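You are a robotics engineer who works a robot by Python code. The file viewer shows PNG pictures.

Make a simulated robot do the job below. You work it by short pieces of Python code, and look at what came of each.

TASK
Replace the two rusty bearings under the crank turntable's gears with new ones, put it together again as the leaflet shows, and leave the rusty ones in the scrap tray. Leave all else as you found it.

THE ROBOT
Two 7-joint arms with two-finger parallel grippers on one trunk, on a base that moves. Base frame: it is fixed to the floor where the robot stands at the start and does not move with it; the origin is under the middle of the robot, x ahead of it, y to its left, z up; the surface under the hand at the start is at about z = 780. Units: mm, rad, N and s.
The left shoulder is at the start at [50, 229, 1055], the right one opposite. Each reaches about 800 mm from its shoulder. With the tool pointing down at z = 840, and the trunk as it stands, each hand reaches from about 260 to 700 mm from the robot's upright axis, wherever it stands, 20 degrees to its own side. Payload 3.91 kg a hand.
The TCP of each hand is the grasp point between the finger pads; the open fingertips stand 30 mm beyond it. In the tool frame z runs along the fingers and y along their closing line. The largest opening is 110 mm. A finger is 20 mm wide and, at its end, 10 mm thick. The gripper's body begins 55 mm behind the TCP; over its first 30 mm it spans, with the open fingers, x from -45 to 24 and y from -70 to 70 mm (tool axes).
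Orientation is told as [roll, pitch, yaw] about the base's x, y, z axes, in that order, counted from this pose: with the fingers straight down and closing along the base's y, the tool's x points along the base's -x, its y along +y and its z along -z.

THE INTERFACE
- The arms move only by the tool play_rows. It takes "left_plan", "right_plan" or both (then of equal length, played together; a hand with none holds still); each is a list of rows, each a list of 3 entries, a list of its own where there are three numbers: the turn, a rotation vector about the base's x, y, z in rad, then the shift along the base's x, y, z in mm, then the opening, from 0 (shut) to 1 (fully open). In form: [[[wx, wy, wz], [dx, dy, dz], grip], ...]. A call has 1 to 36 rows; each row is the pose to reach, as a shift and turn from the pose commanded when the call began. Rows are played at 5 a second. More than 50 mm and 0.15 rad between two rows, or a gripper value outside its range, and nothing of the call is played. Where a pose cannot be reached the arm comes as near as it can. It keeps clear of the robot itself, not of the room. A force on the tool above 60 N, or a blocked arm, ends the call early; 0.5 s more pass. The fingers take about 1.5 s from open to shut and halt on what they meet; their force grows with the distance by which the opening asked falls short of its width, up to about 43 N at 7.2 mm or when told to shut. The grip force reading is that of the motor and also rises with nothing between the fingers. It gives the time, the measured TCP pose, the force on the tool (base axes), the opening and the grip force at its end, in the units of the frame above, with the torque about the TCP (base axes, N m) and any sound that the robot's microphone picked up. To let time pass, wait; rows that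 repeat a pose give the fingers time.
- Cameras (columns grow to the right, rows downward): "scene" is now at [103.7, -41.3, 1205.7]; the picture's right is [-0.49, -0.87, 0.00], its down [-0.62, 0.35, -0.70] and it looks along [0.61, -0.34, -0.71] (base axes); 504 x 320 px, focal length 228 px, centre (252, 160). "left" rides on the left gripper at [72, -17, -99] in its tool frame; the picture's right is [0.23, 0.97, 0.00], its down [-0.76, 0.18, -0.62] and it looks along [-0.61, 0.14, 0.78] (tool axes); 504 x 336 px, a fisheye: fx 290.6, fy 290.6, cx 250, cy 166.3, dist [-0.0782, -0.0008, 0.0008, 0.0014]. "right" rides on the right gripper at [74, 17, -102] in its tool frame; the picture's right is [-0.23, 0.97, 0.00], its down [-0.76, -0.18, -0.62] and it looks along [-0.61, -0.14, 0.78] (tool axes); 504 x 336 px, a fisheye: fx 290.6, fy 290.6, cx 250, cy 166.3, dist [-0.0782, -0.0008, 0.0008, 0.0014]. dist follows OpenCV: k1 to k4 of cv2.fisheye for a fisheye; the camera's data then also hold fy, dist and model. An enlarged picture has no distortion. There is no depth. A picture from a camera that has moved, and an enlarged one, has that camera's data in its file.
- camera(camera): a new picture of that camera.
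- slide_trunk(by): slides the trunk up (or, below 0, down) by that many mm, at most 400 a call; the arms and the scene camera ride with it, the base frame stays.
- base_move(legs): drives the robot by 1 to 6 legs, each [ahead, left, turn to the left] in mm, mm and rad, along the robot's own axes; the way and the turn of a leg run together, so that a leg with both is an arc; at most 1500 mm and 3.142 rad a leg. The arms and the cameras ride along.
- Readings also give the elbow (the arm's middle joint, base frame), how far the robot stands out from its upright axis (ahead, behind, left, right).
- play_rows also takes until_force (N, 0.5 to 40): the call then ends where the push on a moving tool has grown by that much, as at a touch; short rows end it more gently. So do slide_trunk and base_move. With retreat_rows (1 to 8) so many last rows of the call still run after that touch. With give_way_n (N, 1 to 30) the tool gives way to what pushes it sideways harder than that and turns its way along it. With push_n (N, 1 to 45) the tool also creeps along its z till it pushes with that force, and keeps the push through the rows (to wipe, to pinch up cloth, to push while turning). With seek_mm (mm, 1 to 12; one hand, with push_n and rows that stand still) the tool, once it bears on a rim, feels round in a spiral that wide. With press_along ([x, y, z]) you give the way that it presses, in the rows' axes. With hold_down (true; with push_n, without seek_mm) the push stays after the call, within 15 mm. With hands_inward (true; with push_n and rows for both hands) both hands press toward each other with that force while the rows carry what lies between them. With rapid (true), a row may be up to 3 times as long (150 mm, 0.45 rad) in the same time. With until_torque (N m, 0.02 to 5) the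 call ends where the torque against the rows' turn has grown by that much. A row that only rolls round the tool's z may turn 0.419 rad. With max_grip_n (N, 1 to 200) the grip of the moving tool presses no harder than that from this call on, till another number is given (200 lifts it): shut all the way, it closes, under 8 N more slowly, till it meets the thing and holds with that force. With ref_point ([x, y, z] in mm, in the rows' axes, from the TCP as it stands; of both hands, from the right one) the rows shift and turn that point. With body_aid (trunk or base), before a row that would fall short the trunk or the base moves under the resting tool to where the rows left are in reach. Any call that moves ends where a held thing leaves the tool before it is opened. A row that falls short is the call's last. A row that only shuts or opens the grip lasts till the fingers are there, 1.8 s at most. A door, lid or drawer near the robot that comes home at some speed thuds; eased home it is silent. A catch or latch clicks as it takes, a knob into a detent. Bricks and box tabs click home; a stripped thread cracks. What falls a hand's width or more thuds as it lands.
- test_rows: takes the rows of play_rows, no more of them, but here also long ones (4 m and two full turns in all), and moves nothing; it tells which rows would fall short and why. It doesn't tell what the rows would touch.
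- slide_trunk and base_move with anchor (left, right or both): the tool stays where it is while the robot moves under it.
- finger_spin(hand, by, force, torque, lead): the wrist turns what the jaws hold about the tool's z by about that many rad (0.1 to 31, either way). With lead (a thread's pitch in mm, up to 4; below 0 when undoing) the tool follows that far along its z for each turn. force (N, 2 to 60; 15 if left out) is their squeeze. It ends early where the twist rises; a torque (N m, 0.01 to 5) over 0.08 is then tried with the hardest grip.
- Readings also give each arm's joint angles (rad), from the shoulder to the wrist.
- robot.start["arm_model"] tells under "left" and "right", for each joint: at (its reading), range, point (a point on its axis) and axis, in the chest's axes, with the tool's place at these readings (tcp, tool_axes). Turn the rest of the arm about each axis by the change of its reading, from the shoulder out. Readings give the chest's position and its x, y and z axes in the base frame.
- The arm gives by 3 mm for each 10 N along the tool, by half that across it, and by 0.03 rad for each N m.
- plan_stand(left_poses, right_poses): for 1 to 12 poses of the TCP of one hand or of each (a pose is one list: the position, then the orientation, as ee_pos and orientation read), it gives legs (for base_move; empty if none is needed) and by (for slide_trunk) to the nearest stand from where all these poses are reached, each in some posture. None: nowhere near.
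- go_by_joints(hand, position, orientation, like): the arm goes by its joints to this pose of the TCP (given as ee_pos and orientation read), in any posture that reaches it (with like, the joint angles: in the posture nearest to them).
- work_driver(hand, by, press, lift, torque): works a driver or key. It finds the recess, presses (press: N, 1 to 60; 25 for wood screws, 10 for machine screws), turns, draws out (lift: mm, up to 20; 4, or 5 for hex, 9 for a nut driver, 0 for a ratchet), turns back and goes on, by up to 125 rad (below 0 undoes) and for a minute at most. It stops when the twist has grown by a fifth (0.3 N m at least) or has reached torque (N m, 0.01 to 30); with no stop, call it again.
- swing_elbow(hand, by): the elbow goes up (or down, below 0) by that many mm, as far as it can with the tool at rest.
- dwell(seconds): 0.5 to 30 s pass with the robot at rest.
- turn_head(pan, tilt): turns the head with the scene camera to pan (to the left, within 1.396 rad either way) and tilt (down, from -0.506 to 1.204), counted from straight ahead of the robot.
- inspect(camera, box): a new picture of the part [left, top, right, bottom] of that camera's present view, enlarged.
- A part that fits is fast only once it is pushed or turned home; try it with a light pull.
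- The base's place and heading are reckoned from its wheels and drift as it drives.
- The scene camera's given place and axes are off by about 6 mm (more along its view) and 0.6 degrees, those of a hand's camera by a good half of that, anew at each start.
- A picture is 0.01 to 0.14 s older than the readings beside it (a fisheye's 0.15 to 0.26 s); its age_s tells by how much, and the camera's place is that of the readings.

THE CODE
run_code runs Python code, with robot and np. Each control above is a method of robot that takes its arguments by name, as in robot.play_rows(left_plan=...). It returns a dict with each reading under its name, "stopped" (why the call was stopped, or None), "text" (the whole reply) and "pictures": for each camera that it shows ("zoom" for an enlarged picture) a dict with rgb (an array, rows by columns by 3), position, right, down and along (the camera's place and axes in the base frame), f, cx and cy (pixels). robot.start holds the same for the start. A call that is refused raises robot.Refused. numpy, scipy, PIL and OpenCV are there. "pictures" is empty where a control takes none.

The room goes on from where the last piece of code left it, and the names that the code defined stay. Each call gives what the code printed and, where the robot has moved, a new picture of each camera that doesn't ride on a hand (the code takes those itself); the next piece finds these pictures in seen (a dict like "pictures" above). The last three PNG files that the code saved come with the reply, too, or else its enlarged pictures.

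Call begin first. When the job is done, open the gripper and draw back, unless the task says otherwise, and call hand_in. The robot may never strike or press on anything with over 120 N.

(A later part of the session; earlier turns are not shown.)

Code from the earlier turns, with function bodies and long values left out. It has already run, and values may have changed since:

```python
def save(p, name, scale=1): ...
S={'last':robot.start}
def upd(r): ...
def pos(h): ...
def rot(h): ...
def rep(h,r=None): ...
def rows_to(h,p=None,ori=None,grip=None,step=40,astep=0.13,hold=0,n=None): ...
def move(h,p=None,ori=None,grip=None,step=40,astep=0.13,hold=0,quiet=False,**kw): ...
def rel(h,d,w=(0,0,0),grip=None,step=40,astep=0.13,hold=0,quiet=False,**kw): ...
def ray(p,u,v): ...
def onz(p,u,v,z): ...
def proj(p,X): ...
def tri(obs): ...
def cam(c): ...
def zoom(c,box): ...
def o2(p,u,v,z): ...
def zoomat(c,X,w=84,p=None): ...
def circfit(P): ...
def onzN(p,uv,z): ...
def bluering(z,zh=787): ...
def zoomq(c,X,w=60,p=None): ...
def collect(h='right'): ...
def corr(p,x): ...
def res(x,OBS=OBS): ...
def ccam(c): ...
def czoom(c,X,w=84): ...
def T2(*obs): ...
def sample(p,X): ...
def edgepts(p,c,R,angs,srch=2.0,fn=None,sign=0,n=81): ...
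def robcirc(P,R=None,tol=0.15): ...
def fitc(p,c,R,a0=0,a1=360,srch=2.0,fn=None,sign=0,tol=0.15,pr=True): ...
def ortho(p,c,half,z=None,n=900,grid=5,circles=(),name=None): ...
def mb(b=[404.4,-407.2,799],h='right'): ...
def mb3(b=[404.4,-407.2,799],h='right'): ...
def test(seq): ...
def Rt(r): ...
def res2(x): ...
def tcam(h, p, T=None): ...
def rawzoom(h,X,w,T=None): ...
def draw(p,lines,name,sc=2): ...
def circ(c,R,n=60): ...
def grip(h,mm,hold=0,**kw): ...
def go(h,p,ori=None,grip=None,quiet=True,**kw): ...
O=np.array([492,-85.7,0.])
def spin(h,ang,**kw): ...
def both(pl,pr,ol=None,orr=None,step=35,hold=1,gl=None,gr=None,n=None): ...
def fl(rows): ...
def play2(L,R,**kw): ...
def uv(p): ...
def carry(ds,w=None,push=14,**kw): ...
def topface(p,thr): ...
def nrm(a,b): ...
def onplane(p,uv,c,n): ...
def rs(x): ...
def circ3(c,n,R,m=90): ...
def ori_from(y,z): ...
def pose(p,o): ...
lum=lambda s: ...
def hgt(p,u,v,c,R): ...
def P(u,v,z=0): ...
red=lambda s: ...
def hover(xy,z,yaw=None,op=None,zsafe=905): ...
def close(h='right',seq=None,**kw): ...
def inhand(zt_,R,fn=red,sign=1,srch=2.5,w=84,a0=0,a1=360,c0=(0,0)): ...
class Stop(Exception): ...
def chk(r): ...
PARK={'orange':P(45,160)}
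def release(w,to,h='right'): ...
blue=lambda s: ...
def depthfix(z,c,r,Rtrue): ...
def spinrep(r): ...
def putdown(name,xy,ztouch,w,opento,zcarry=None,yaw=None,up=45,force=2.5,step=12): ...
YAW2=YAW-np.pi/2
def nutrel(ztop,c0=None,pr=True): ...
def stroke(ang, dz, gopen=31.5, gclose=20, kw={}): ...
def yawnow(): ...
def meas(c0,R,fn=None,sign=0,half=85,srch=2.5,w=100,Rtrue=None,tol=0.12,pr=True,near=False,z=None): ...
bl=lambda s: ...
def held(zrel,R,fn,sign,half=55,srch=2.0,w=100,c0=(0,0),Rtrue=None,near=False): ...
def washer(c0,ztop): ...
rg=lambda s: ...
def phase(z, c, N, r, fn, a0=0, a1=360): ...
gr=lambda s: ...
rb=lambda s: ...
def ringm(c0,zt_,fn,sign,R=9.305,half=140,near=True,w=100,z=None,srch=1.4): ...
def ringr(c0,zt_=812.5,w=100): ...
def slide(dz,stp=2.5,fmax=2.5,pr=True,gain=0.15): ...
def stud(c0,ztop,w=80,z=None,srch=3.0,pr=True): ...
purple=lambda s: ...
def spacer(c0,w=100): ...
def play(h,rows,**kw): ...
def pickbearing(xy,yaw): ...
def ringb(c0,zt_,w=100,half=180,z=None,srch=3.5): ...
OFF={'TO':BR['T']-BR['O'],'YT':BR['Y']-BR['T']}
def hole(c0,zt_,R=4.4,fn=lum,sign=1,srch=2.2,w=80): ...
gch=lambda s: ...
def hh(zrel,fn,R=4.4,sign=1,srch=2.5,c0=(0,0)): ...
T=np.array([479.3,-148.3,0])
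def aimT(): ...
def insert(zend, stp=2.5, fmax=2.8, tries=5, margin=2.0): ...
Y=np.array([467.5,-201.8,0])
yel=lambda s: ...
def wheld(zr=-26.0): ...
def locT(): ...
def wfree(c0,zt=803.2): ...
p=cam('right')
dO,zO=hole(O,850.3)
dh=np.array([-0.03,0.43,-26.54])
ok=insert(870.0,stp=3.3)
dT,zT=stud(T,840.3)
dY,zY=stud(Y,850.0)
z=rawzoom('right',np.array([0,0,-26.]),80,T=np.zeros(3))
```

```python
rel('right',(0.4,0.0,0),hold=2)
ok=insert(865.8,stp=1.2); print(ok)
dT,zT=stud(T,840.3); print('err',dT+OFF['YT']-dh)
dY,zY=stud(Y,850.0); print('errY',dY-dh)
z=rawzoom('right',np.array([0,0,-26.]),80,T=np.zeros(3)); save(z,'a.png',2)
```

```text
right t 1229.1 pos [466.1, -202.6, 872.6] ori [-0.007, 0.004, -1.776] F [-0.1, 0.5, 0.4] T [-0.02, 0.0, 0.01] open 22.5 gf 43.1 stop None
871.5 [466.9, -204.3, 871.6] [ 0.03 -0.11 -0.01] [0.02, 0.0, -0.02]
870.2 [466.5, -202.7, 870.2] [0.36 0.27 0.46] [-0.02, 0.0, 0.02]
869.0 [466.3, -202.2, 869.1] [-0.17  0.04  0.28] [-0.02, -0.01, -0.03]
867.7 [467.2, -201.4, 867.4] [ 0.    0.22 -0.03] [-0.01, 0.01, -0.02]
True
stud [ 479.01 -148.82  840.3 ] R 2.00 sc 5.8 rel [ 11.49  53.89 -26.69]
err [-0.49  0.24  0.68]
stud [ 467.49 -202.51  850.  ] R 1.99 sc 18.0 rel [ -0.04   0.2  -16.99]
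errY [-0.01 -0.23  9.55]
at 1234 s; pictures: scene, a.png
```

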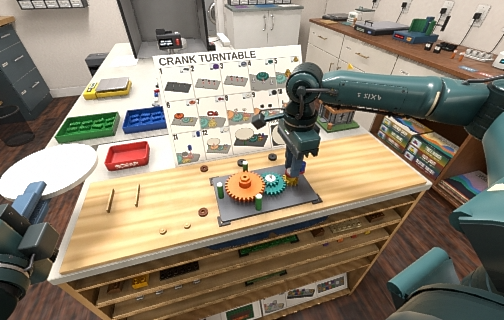

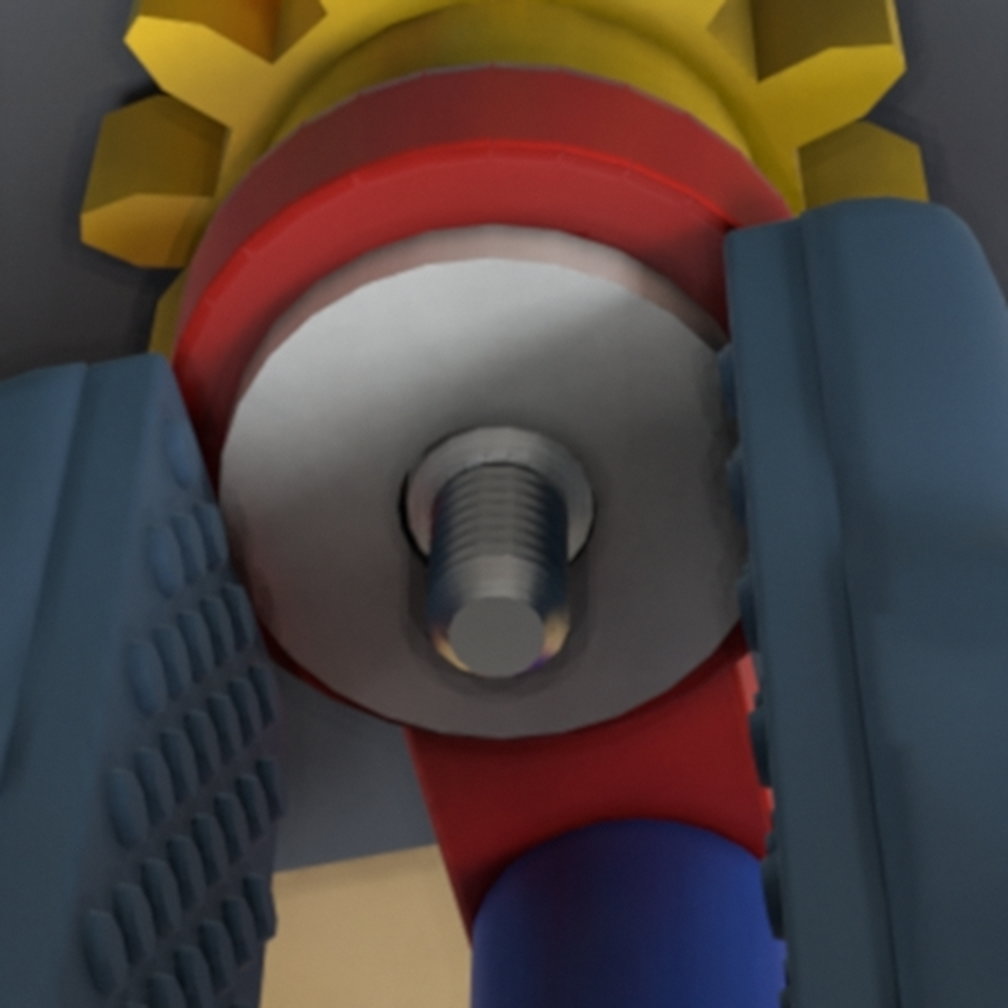

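```python
r=play('right',[[(0,0,0),(0,0,0),m/110] for m in (19,22,26,30,30)]); rep('right')
rel('right',(0,0,40),step=6,hold=2,grip=38/110)
dT,zT=stud(T,840.3); dY,zY=stud(Y,850.0); print(dY-dT)
save(zY,'a.png',2)
z=zoomat('scene',np.r_[(T[:2]+Y[:2])/2,835],84); save(z,'c.png',2)
```

```text
right t 1234.7 pos [467.3, -201.9, 867.3] ori [-0.007, 0.002, -1.776] F [-0.2, -0.2, -0.2] T [-0.01, -0.02, -0.01] open 30.2 gf 0.0 stop None
right t 1236.7 pos [465.3, -202.2, 908.2] ori [-0.007, 0.002, -1.776] F [0.3, -0.3, 0.0] T [0.03, -0.03, -0.01] open 37.9 gf 0.1 stop None
stud [ 478.43 -148.51  840.3 ] R 2.01 sc 8.9 rel [ 12.02  53.46 -67.97]
stud [ 466.91 -202.26  850.  ] R 1.98 sc 17.9 rel [  0.5   -0.3  -58.27]
[-11.52 -53.75   9.7 ]
at 1237 s; pictures: scene, a.png, c.png
```

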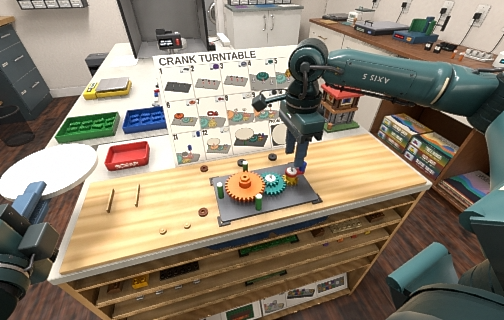

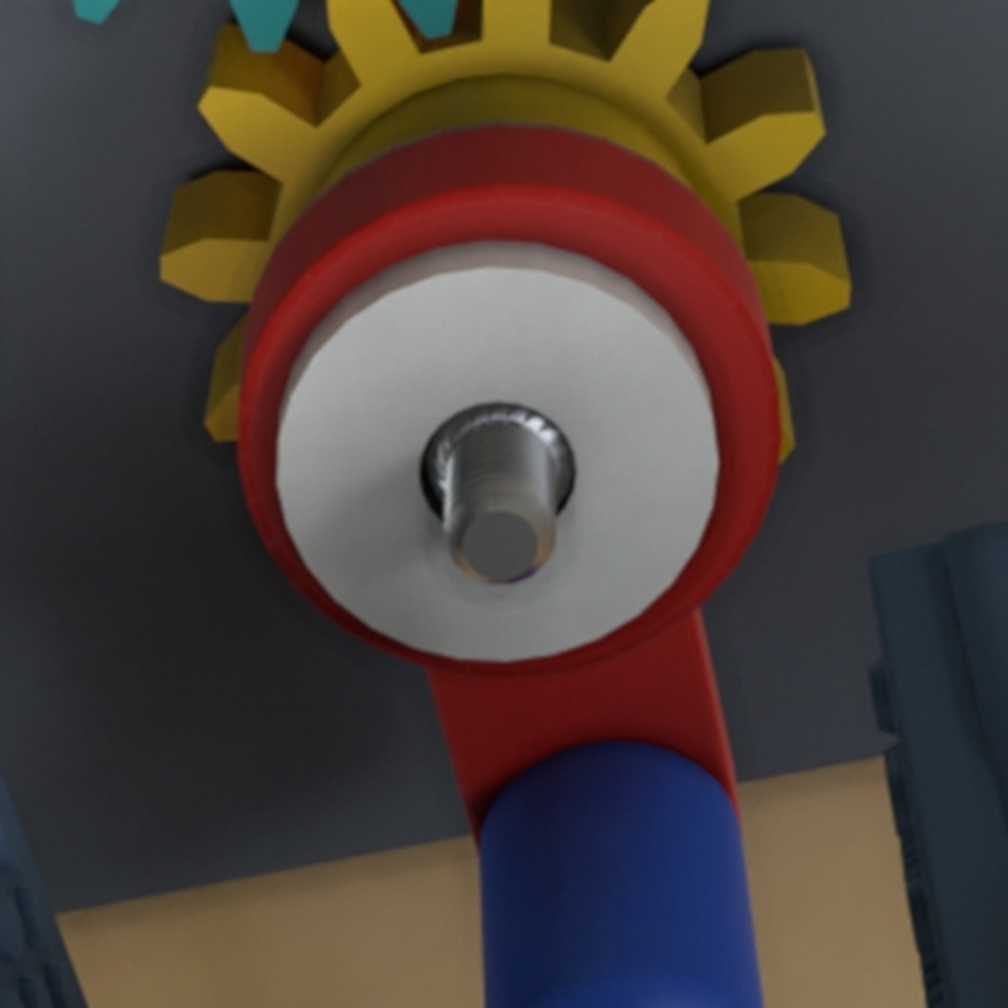

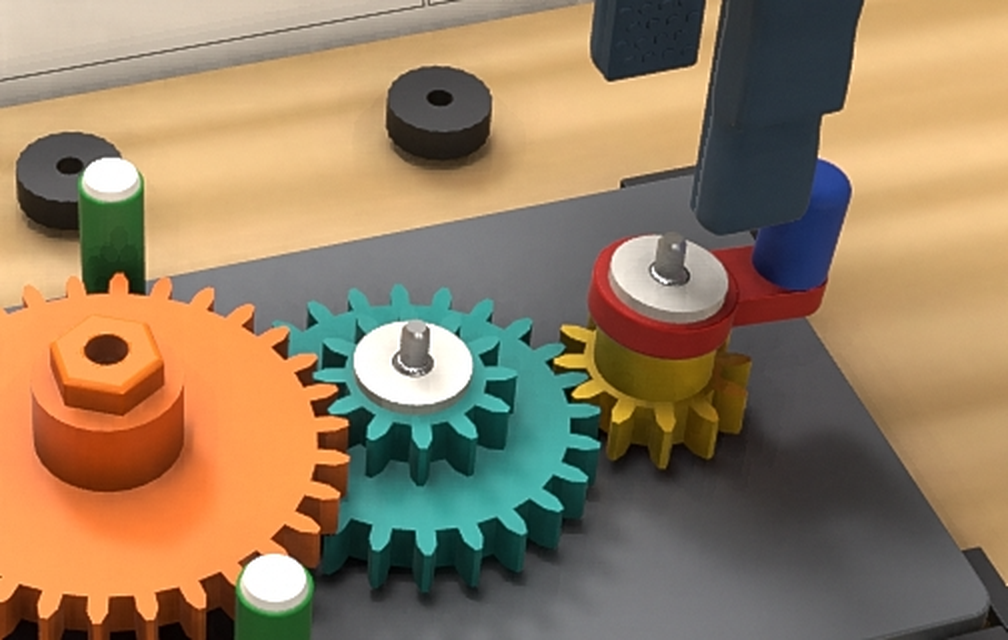

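```python
rel('right',(0,0,10),step=10,quiet=True)
move('right',[Y[0]+30,Y[1],918],[0,0,-0.4],step=20,astep=0.12,quiet=True)
hover(PARK['nutY'],862,-0.4,op=38,zsafe=915)
d,z=nutrel(804,PARK['nutY']); save(z,'a.png',2)
p=cam('right'); save(p,'b.png',2)
print(S['last']['right_joint angles'])
```

```text
right t 1243.3 pos [577.3, -216.4, 862.4] ori [0.003, -0.005, -0.402] F [-0.4, -0.6, -0.9] T [0.03, 0.0, -0.04] open 37.9 gf 0.1 stop None
nut [ 575.98 -216.91  803.72] R 12.66 3.25 n 108 dc [0.04 0.05] rel [ -2.38  -1.04 -58.98]
[1.518, 0.894, -1.517, 1.395, -1.607, 1.574, -2.238]
at 1243 s; pictures: scene, a.png, b.png
```

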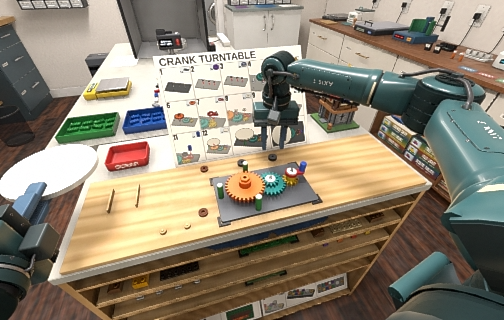

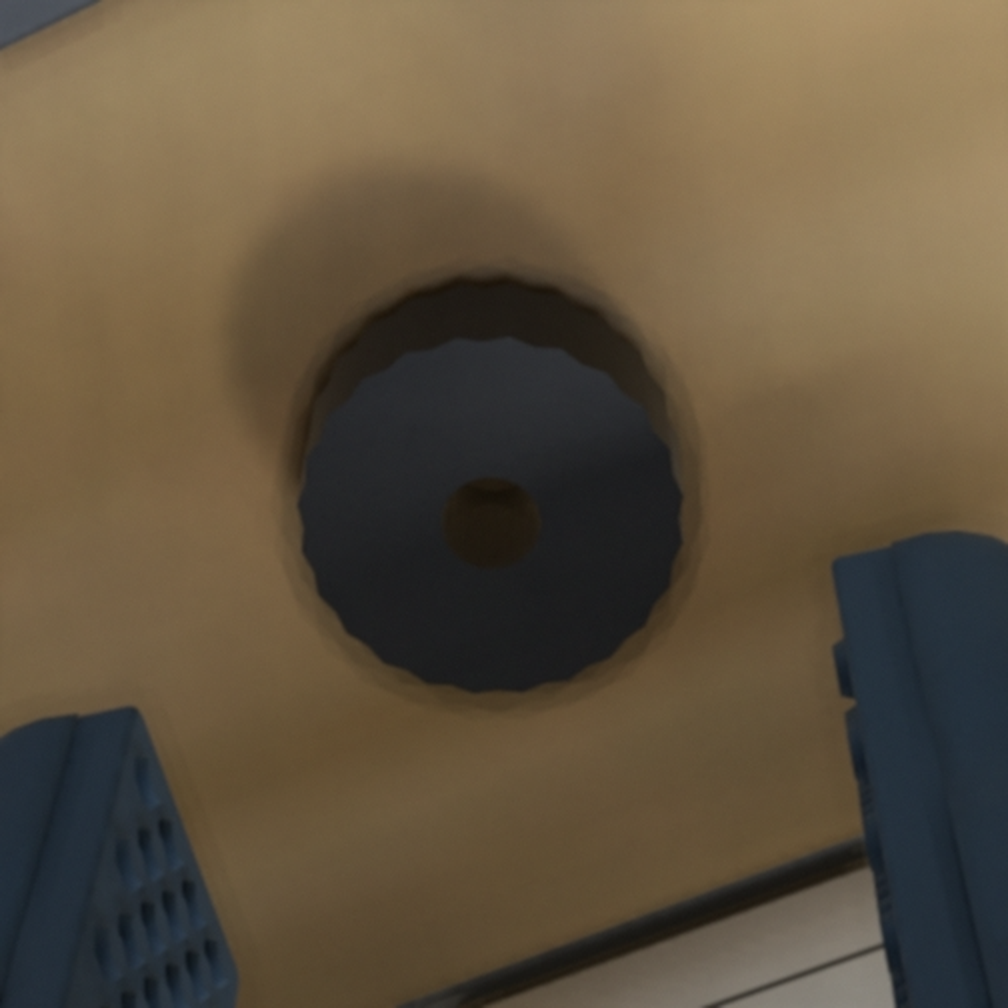

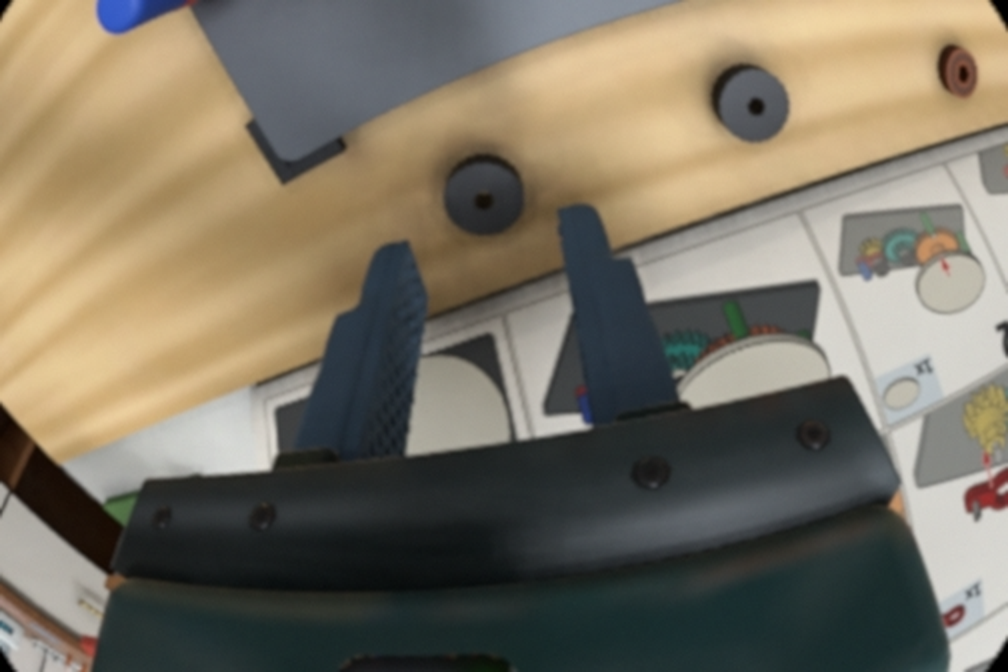

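```python
c=z['ch'].copy()
rel('right',(-2.0,-1.0,-26),step=7,hold=2)
d,z=nutrel(804,c)
rel('right',(d[0]+0.3,d[1],d[2]+22.0),step=4,hold=2)
d,z=nutrel(804,c); save(z,'a.png',2)
```

```text
right t 1244.6 pos [576.4, -217.0, 835.3] ori [0.001, -0.003, -0.402] F [0.2, -0.3, 1.5] T [-0.02, 0.0, -0.02] open 37.9 gf 0.0 stop None
nut [ 575.96 -216.27  804.01] R 12.68 3.27 n 106 dc [0.01 0.04] rel [ -1.61   1.   -31.82]
right t 1245.7 pos [575.1, -217.3, 827.4] ori [0.003, -0.005, -0.402] F [0.6, 0.1, 0.1] T [0.01, 0.01, 0.01] open 37.9 gf 0.1 stop None
nut [ 575.89 -217.27  804.87] R 12.77 3.30 n 104 dc [0.   0.04] rel [  0.19  -0.5  -22.32]
at 1246 s; pictures: scene, a.png
```

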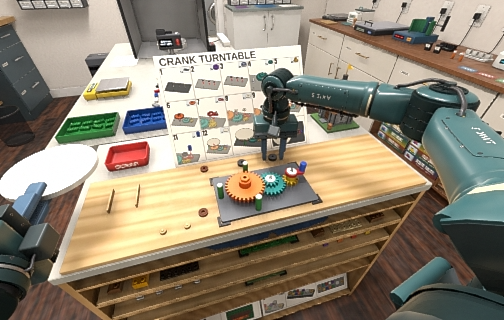

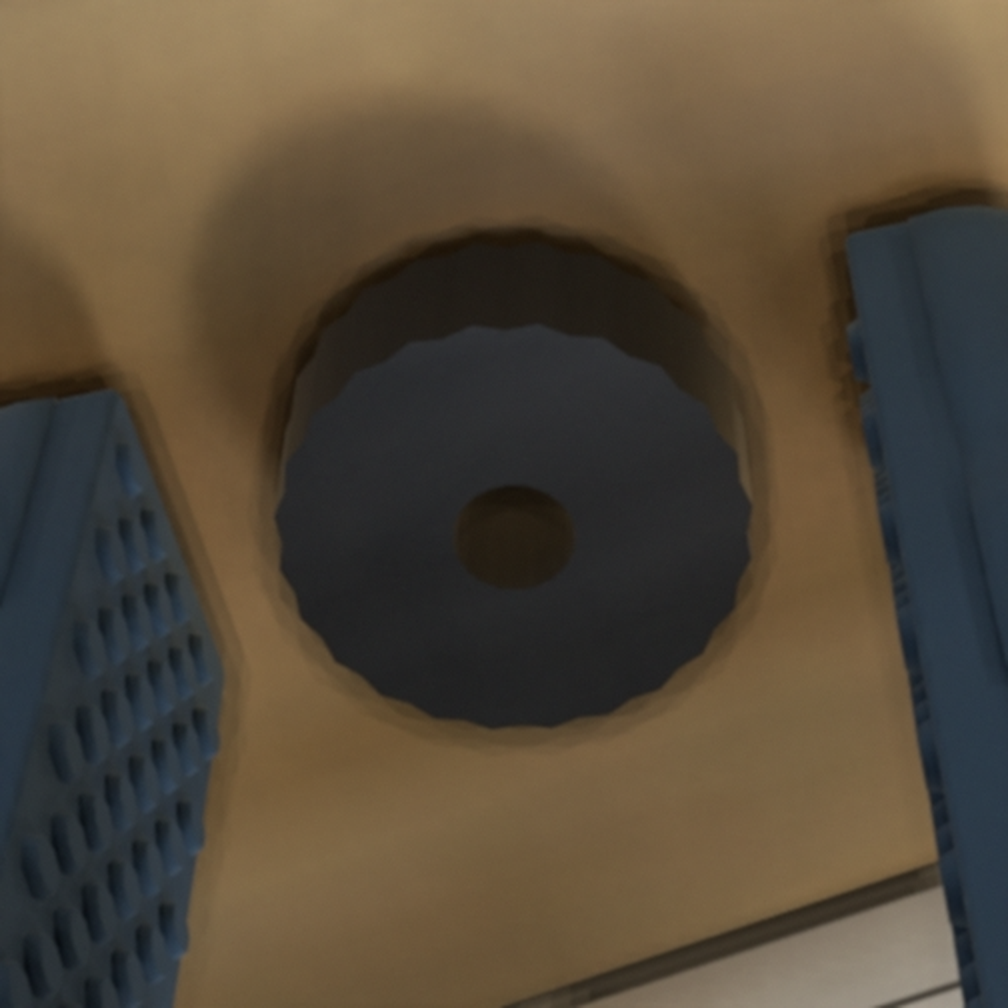

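```python
close('right',seq=[33,30,27,24])
rel('right',(0,0,12),step=2.5,hold=2)
def nheld(zr=-22.3):
    z=rawzoom('right',np.array([0,0,zr]),80,T=np.zeros(3))
    ch,rh=fitc(z,np.array([0,0,zr]),3.27,srch=2.0,fn=lum,sign=0,pr=False,tol=0.12)
    yw=np.degrees(yawnow())
    Pn=edgepts(z,ch,12.68,np.radians(yw+np.r_[np.arange(-55,40,2.),np.arange(130,210,2.)]),0.9)
    good=Pn[:,3]>np.percentile(Pn[:,3],20)
    cc,r_,e,inl=robcirc(Pn[good],12.68,0.28)
    X=depthfix(z,ch,r_,12.68); print('held nut raw',ch,'rh %.2f R %.2f n %d'%(rh,r_,inl.sum()),'dc',cc-ch[:2],'X',X)
    return X,z
dh,z=nheld(); save(z,'a.png',2)
R0=rot('right'); dh_tool=R0.inv().apply(dh); print(dh_tool)
rel('right',(0,0,80),step=10,quiet=True)
move('right',[Y[0],Y[1],915],[0,0,YAW2],step=15,astep=0.1,quiet=True)
go('right',[Y[0]-0.5,Y[1]-0.5,895],[0,0,YAW2])
dh2,z=nheld(); save(z,'b.png',2); dh=rot('right').apply(dh_tool); print(dh)
dT,zT=stud(T,840.3); print('err',dT+OFF['YT']-dh, pos('right'))
```

```text
right t 1247.7 pos [575.3, -217.2, 827.2] ori [0.003, -0.005, -0.402] F [0.2, 0.0, 0.4] T [-0.01, -0.01, -0.01] open 24.4 gf 42.2 stop None
   mean [0.08, -0.02, 0.13]
right t 1249.2 pos [574.3, -216.0, 838.9] ori [0.003, -0.005, -0.402] F [-0.1, 0.7, 0.1] T [-0.01, 0.01, 0.0] open 24.4 gf 41.7 stop None
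held nut raw [  0.31  -0.57 -22.3 ] rh 3.27 R 12.71 n 64 dc [0.09 0.16] X [  0.14  -0.44 -21.98]
[  0.19  -0.42 -21.98]
Traceback (most recent call last):
  File "code147", line 4, in nheld
    z=rawzoom('right',np.array([0,0,zr]),80,T=np.zeros(3))
  File "code22", line 10, in rawzoom
    p=tcam(h,cam(h),T); H,W=p['rgb'].shape[:2]
  File "code22", line 4, in tcam
    A,t=EXT[h]; R=Rt(rot(h)); q=dict(p)
                  ~~^^^^^^^^
  File "code21", line 2, in Rt
    def Rt(r): return r.as_matrix()@R0
                      ~~~~~~~~~~~~~^~~
ValueError: matmul: Input operand 1 does not have enough dimensions (has 0, gufunc core with signature (n?,k),(k,m?)->(n?,m?) requires 1)
at 1256 s; pictures: scene, a.png
```

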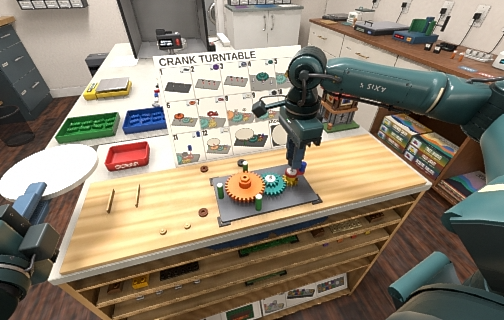

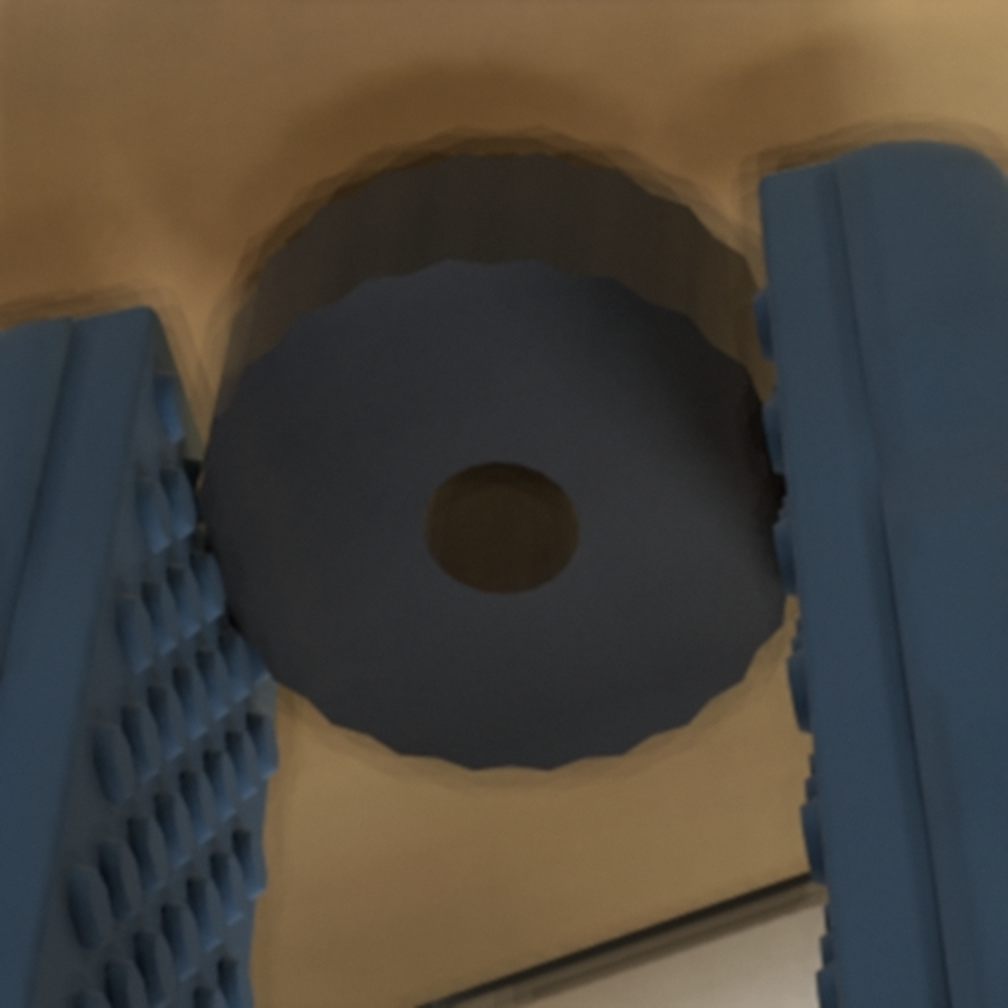

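```python
R0=np.diag([-1.,1.,-1.])
rep('right')
dh2,z=nheld(); save(z,'b.png',2); dh=rot('right').apply(dh_tool); print(dh)
dT,zT=stud(T,840.3); print('err',dT+OFF['YT']-dh, pos('right'))
```

```text
right t 1255.7 pos [466.3, -201.3, 896.1] ori [-0.001, -0.001, -1.777] F [0.2, 0.5, 0.5] T [-0.01, -0.02, -0.01] open 24.4 gf 42.2 stop None
held nut raw [ -0.57  -0.28 -22.3 ] rh 3.28 R 12.77 n 64 dc [0.31 0.01] X [ -0.3    0.26 -21.37]
[ -0.47  -0.12 -21.98]
stud [ 478.65 -148.02  840.3 ] R 2.01 sc 7.6 rel [ 11.86  53.6  -56.08]
err [  0.33   0.5  -33.28] [ 466.3 -201.3  896.1]
at 1256 s; pictures: b.png
```

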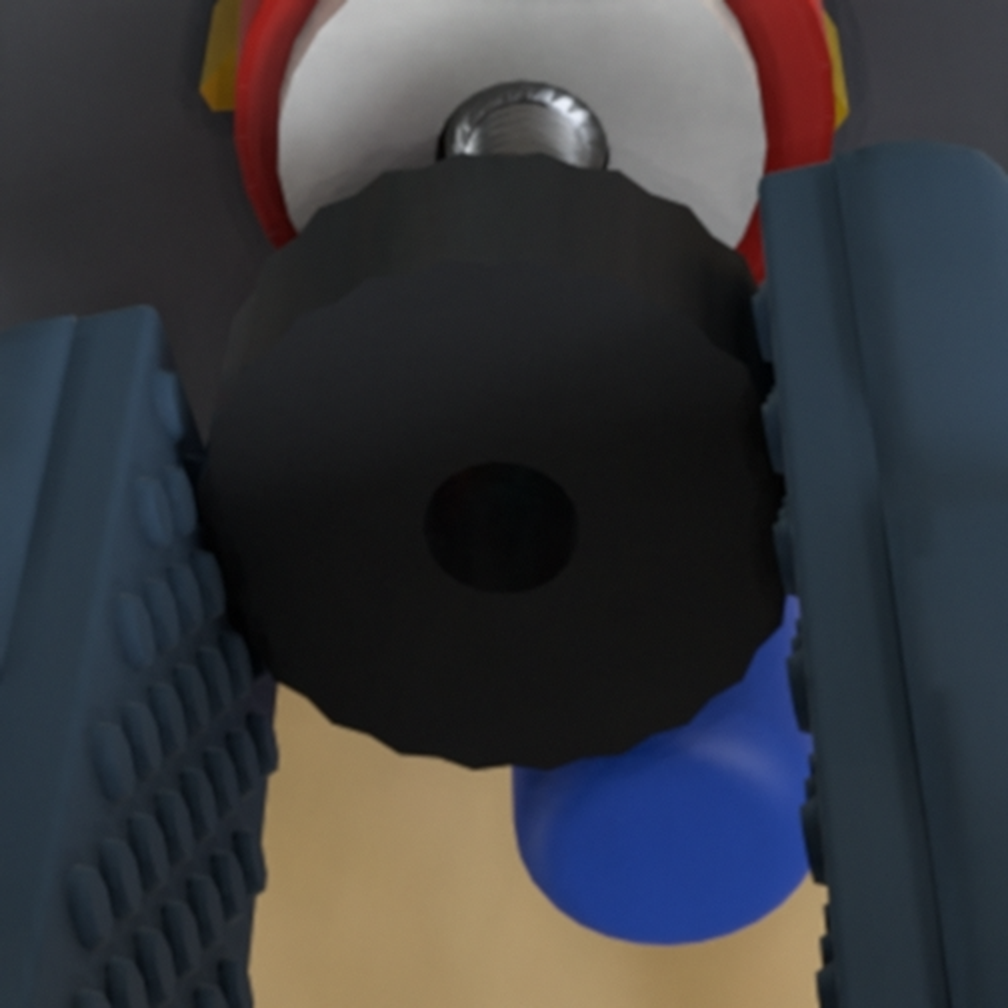

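```python
rel('right',(0.8,0.25,-9.5),step=4,hold=2)
BY=np.array([-0.49,0.24,0])
dT,zT=stud(T,840.3); print('err',dT+OFF['YT']-dh-BY, pos('right'))
dh2,z=nheld(); save(z,'b.png',2)
```

```text
right t 1256.8 pos [467.2, -202.3, 887.0] ori [-0.001, -0.001, -1.777] F [0.1, 0.3, -0.5] T [-0.03, 0.01, 0.01] open 24.4 gf 42.1 stop None
stud [ 478.1  -148.06  840.3 ] R 2.03 sc 9.9 rel [ 10.51  53.95 -46.93]
err [ -0.53   0.62 -24.12] [ 467.2 -202.3  887. ]
held nut raw [ -0.57  -0.28 -22.3 ] rh 3.27 R 12.75 n 66 dc [0.27 0.  ] X [ -0.37   0.11 -21.61]
at 1257 s; pictures: scene, b.png
```

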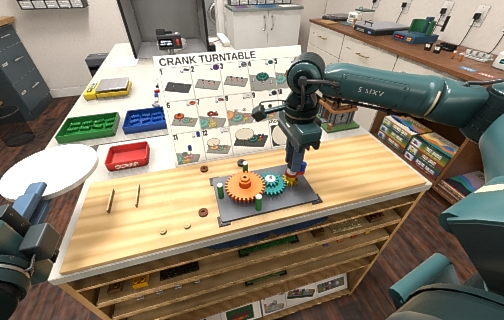

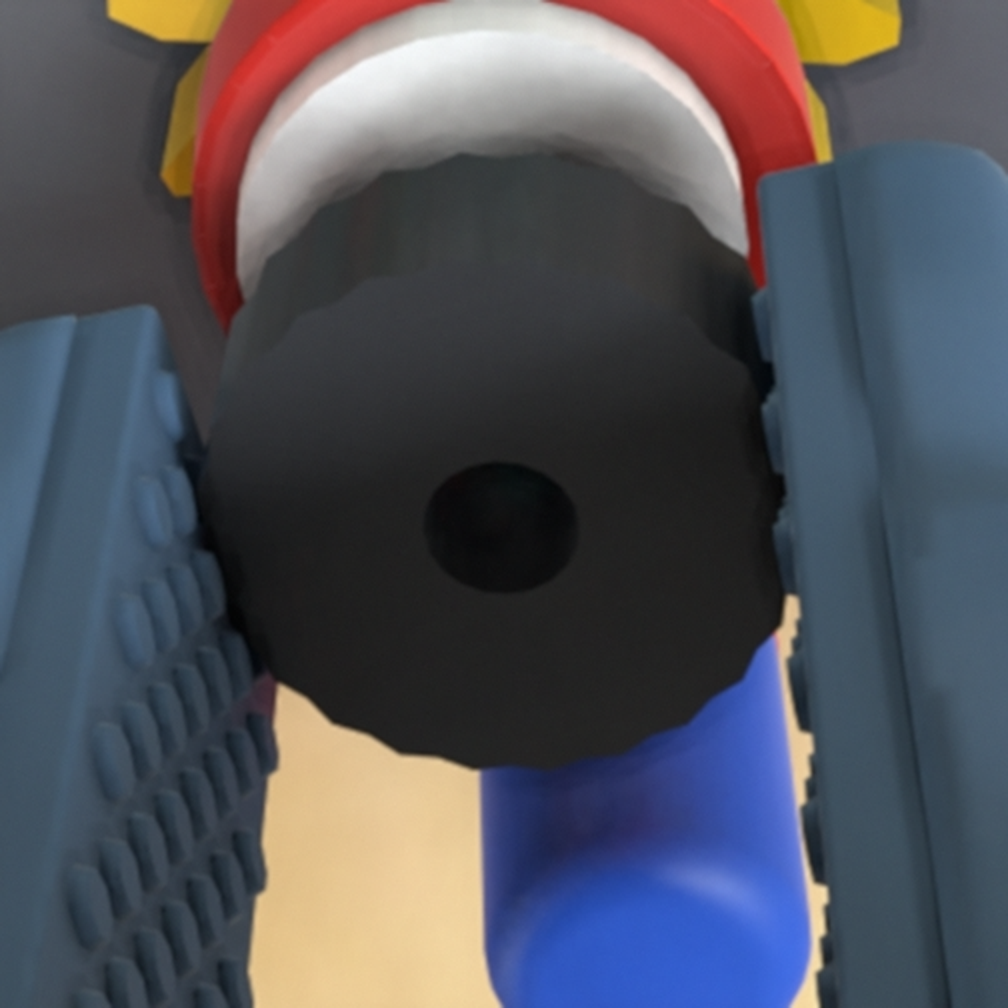

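```python
rel('right',(-0.45,0.55,0),hold=2)
ok=insert(877.5,stp=1.5,tries=2); print(ok)
dT,zT=stud(T,840.3); print('err',dT+OFF['YT']-dh-BY, pos('right'))
dh2,z=nheld(); save(z,'b.png',2)
z=zoomat('scene',np.r_[Y[:2],845],84); save(z,'c.png',2)
```

```text
right t 1257.5 pos [467.8, -199.9, 886.3] ori [-0.001, -0.001, -1.777] F [-0.1, -0.1, -0.2] T [0.02, -0.03, 0.0] open 24.4 gf 42.2 stop None
885.2 [467.1, -200.8, 886.1] [0.02 0.02 0.  ] [0.0, 0.01, -0.02]
883.7 [467.6, -200.5, 883.8] [-0.49  0.16 -0.6 ] [0.0, -0.01, -0.02]
882.2 [467.4, -201.5, 882.2] [-0.56  0.24 -0.16] [-0.02, 0.04, -0.01]
880.9 [467.5, -201.2, 881.3] [-0.88 -0.38  0.24] [-0.01, -0.02, -0.03]
879.6 [467.3, -201.1, 880.0] [ 0.69 -0.22  0.39] [0.01, 0.29, -0.04]
True
stud [ 478.76 -147.73  840.3 ] R 2.02 sc 8.0 rel [ 10.95  53.58 -40.06]
err [ -0.09   0.25 -17.26] [ 467.3 -201.1  880. ]
held nut raw [ -0.48  -0.15 -22.3 ] rh 3.28 R 12.74 n 69 dc [0.03 0.02] X [ -0.31   0.18 -21.71]
at 1263 s; pictures: scene, b.png, c.png
```

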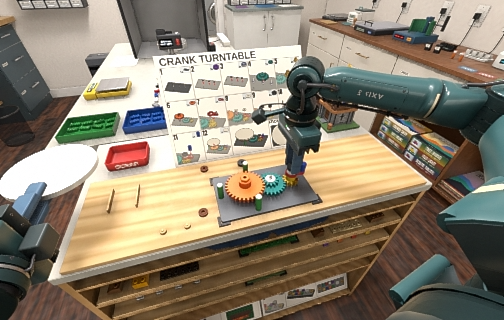

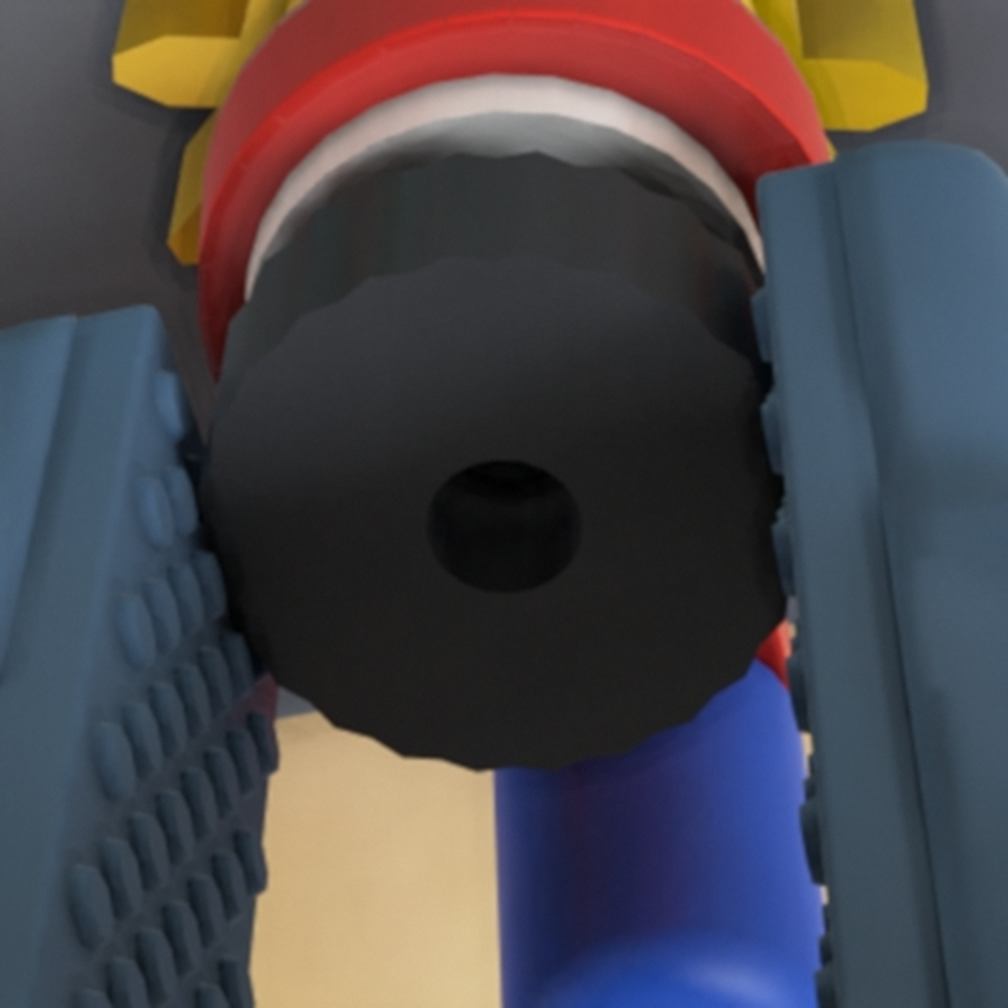

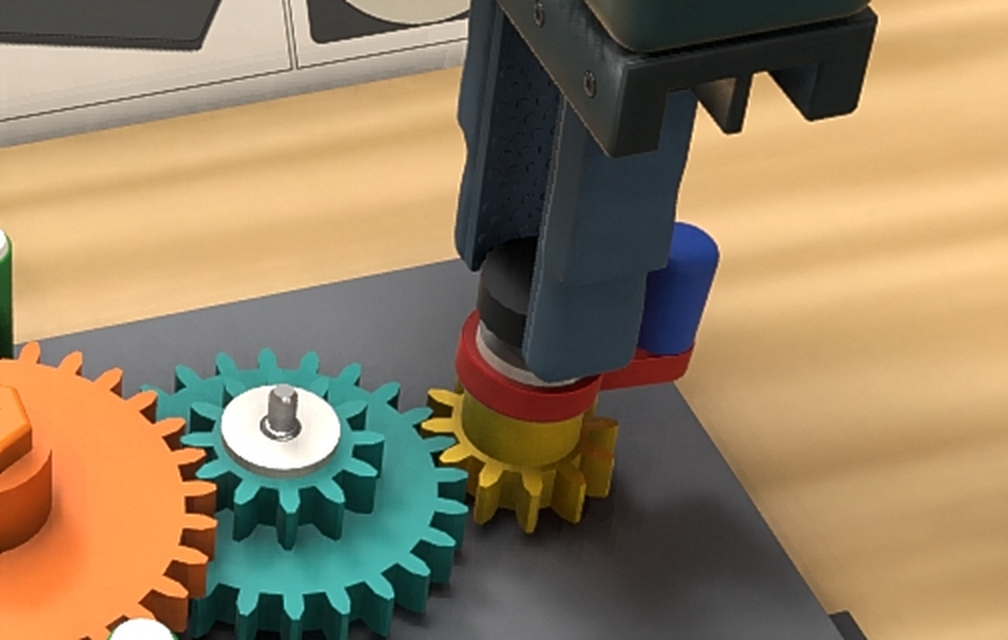

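```python
r=rel('right',(0,0,-2.5),step=0.5,until_force=3)
r=rel('right',(0,0,0),hold=3); print(r['right_mean force'],r['text'][-300:])
```

```text
right t 1264.5 pos [467.2, -201.1, 879.9] ori [-0.002, 0.004, -1.778] F [0.6, -0.1, 0.4] T [-0.01, 0.28, -0.03] open 24.3 gf 41.3 stop stopped in row 5 (right hand): the force on the tool changed by as much as was asked; the commanded pose now lies on the row's line, as far along as the tool got
right t 1265.3 pos [467.2, -201.1, 879.9] ori [-0.002, 0.004, -1.778] F [1.4, -0.6, 0.3] T [0.01, 0.24, 0.0] open 24.3 gf 41.7 stop None
[1.2, -0.46, 0.48] 's z of: [3.491, -2.269]
trunk travel left (down, up): [-281.0, 222.0]
robot x, y, heading: [42.2, 115.5, -0.005]
stands out: [488.0, 295.0, 539.0, 571.0]
chest position: [44.1, 114.3, 1060.4]
chest axes: [[1.0, -0.0004, -0.0002], [0.0004, 1.0, 0.0], [0.0002, 0.0, 1.0]]
head pan, tilt: [-0.497, 0.7]
at 1265 s; pictures: scene
```

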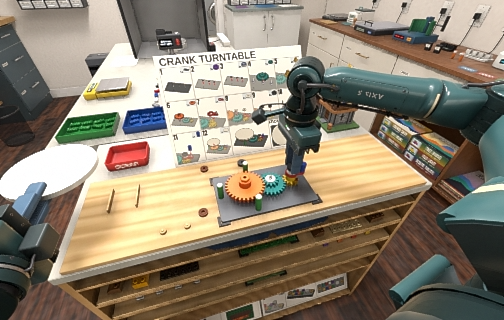

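```python
r=rel('right',(0,0,-0.4),w=(0,0,-0.62),astep=0.12,grip=20/110,hold=2,until_torque=0.2); print(r['right_mean force'] if 'right_mean force' in r else None)
print(pos('right'),rot('right').as_euler('xyz'))
for k in range(2):
    r=stroke(-1.25,-0.2,kw=dict(until_torque=0.2))
    if r['stopped']: break
dh2,z=nheld(); save(z,'b.png',2)
z=zoomat('scene',np.r_[Y[:2],845],84); save(z,'c.png',2)
```

```text
right t 1267.0 pos [467.2, -201.0, 879.7] ori [0.004, 0.005, -2.404] F [-2.1, 1.5, 0.9] T [0.08, 0.12, 0.02] open 24.5 gf 25.9 stop None
[-2.37, 1.13, -0.03]
[ 467.2 -201.   879.7] [ 0.    0.01 -2.4 ]
1271.5 [467.1, -202.8, 878.1] -2.407 Tz 0.04 F [-1.78, -1.69, -0.12] 24.2 25.1 None
1276.3 [466.6, -201.8, 877.1] -2.404 Tz -0.01 F [-1.11, 0.18, -0.06] 23.9 24.7 None
held nut raw [ -0.76  -0.32 -22.3 ] rh 3.31 R 12.84 n 69 dc [-0.01  0.01] X [  0.12   0.16 -20.73]
at 1276 s; pictures: scene, b.png, c.png
```

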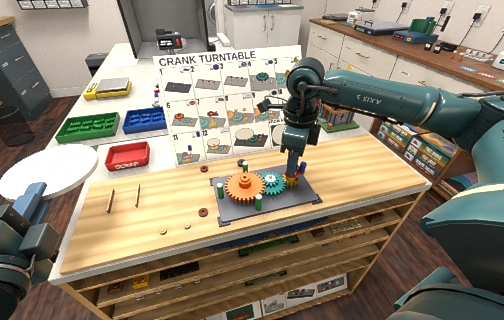

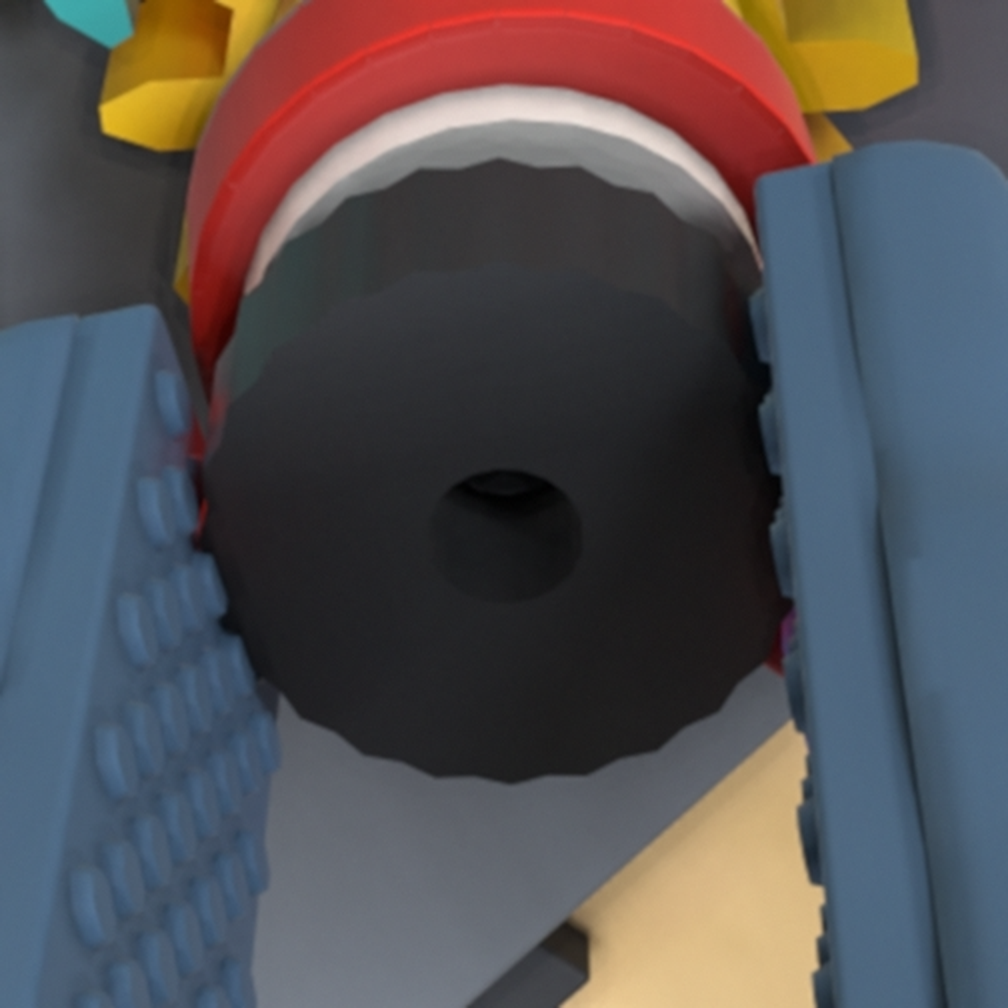

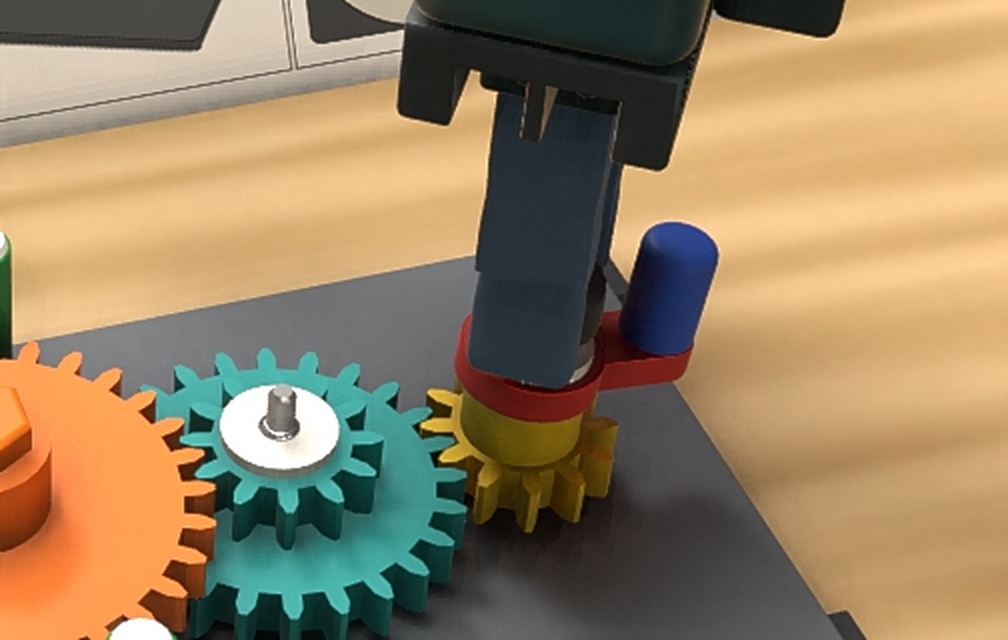

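```python
for k in range(8):
    r=stroke(-1.25,-0.2,kw=dict(until_torque=0.15))
    if r['stopped']: break
dh2,z=nheld(); save(z,'b.png',2)
z=zoomat('scene',np.r_[Y[:2],845],84); save(z,'c.png',2)
```

```text
1281.3 [466.5, -202.2, 876.8] -2.401 Tz 0.03 F [-1.57, -0.73, 0.2] 24.4 25.4 None
1286.8 [467.3, -200.9, 877.6] -2.399 Tz -0.01 F [-0.58, 0.31, -0.01] 24.0 21.1 None
1292.3 [467.1, -201.3, 876.9] -2.4 Tz -0.03 F [-0.65, 0.34, 0.03] 24.6 24.7 None
1297.3 [466.8, -201.1, 877.8] -2.4 Tz 0.02 F [1.66, 2.02, 0.39] 24.1 25.3 None
1302.2 [466.2, -201.0, 877.6] -2.402 Tz 0.03 F [-0.27, 0.42, 0.94] 24.3 24.9 None
1306.9 [467.0, -202.3, 876.6] -2.402 Tz 0.04 F [1.91, -1.11, -0.03] 24.2 24.7 None
1311.6 [467.1, -202.2, 876.7] -2.403 Tz 0.02 F [-0.54, 0.28, 0.03] 24.1 21.2 None
1316.3 [467.2, -202.2, 876.4] -2.402 Tz 0.01 F [-0.59, 0.01, 0.08] 24.4 25.3 None
held nut raw [ -0.77  -0.24 -22.3 ] rh 3.32 R 12.82 n 68 dc [ 0.03 -0.02] X [  0.     0.18 -20.94]
at 1316 s; pictures: scene, b.png, c.png
```

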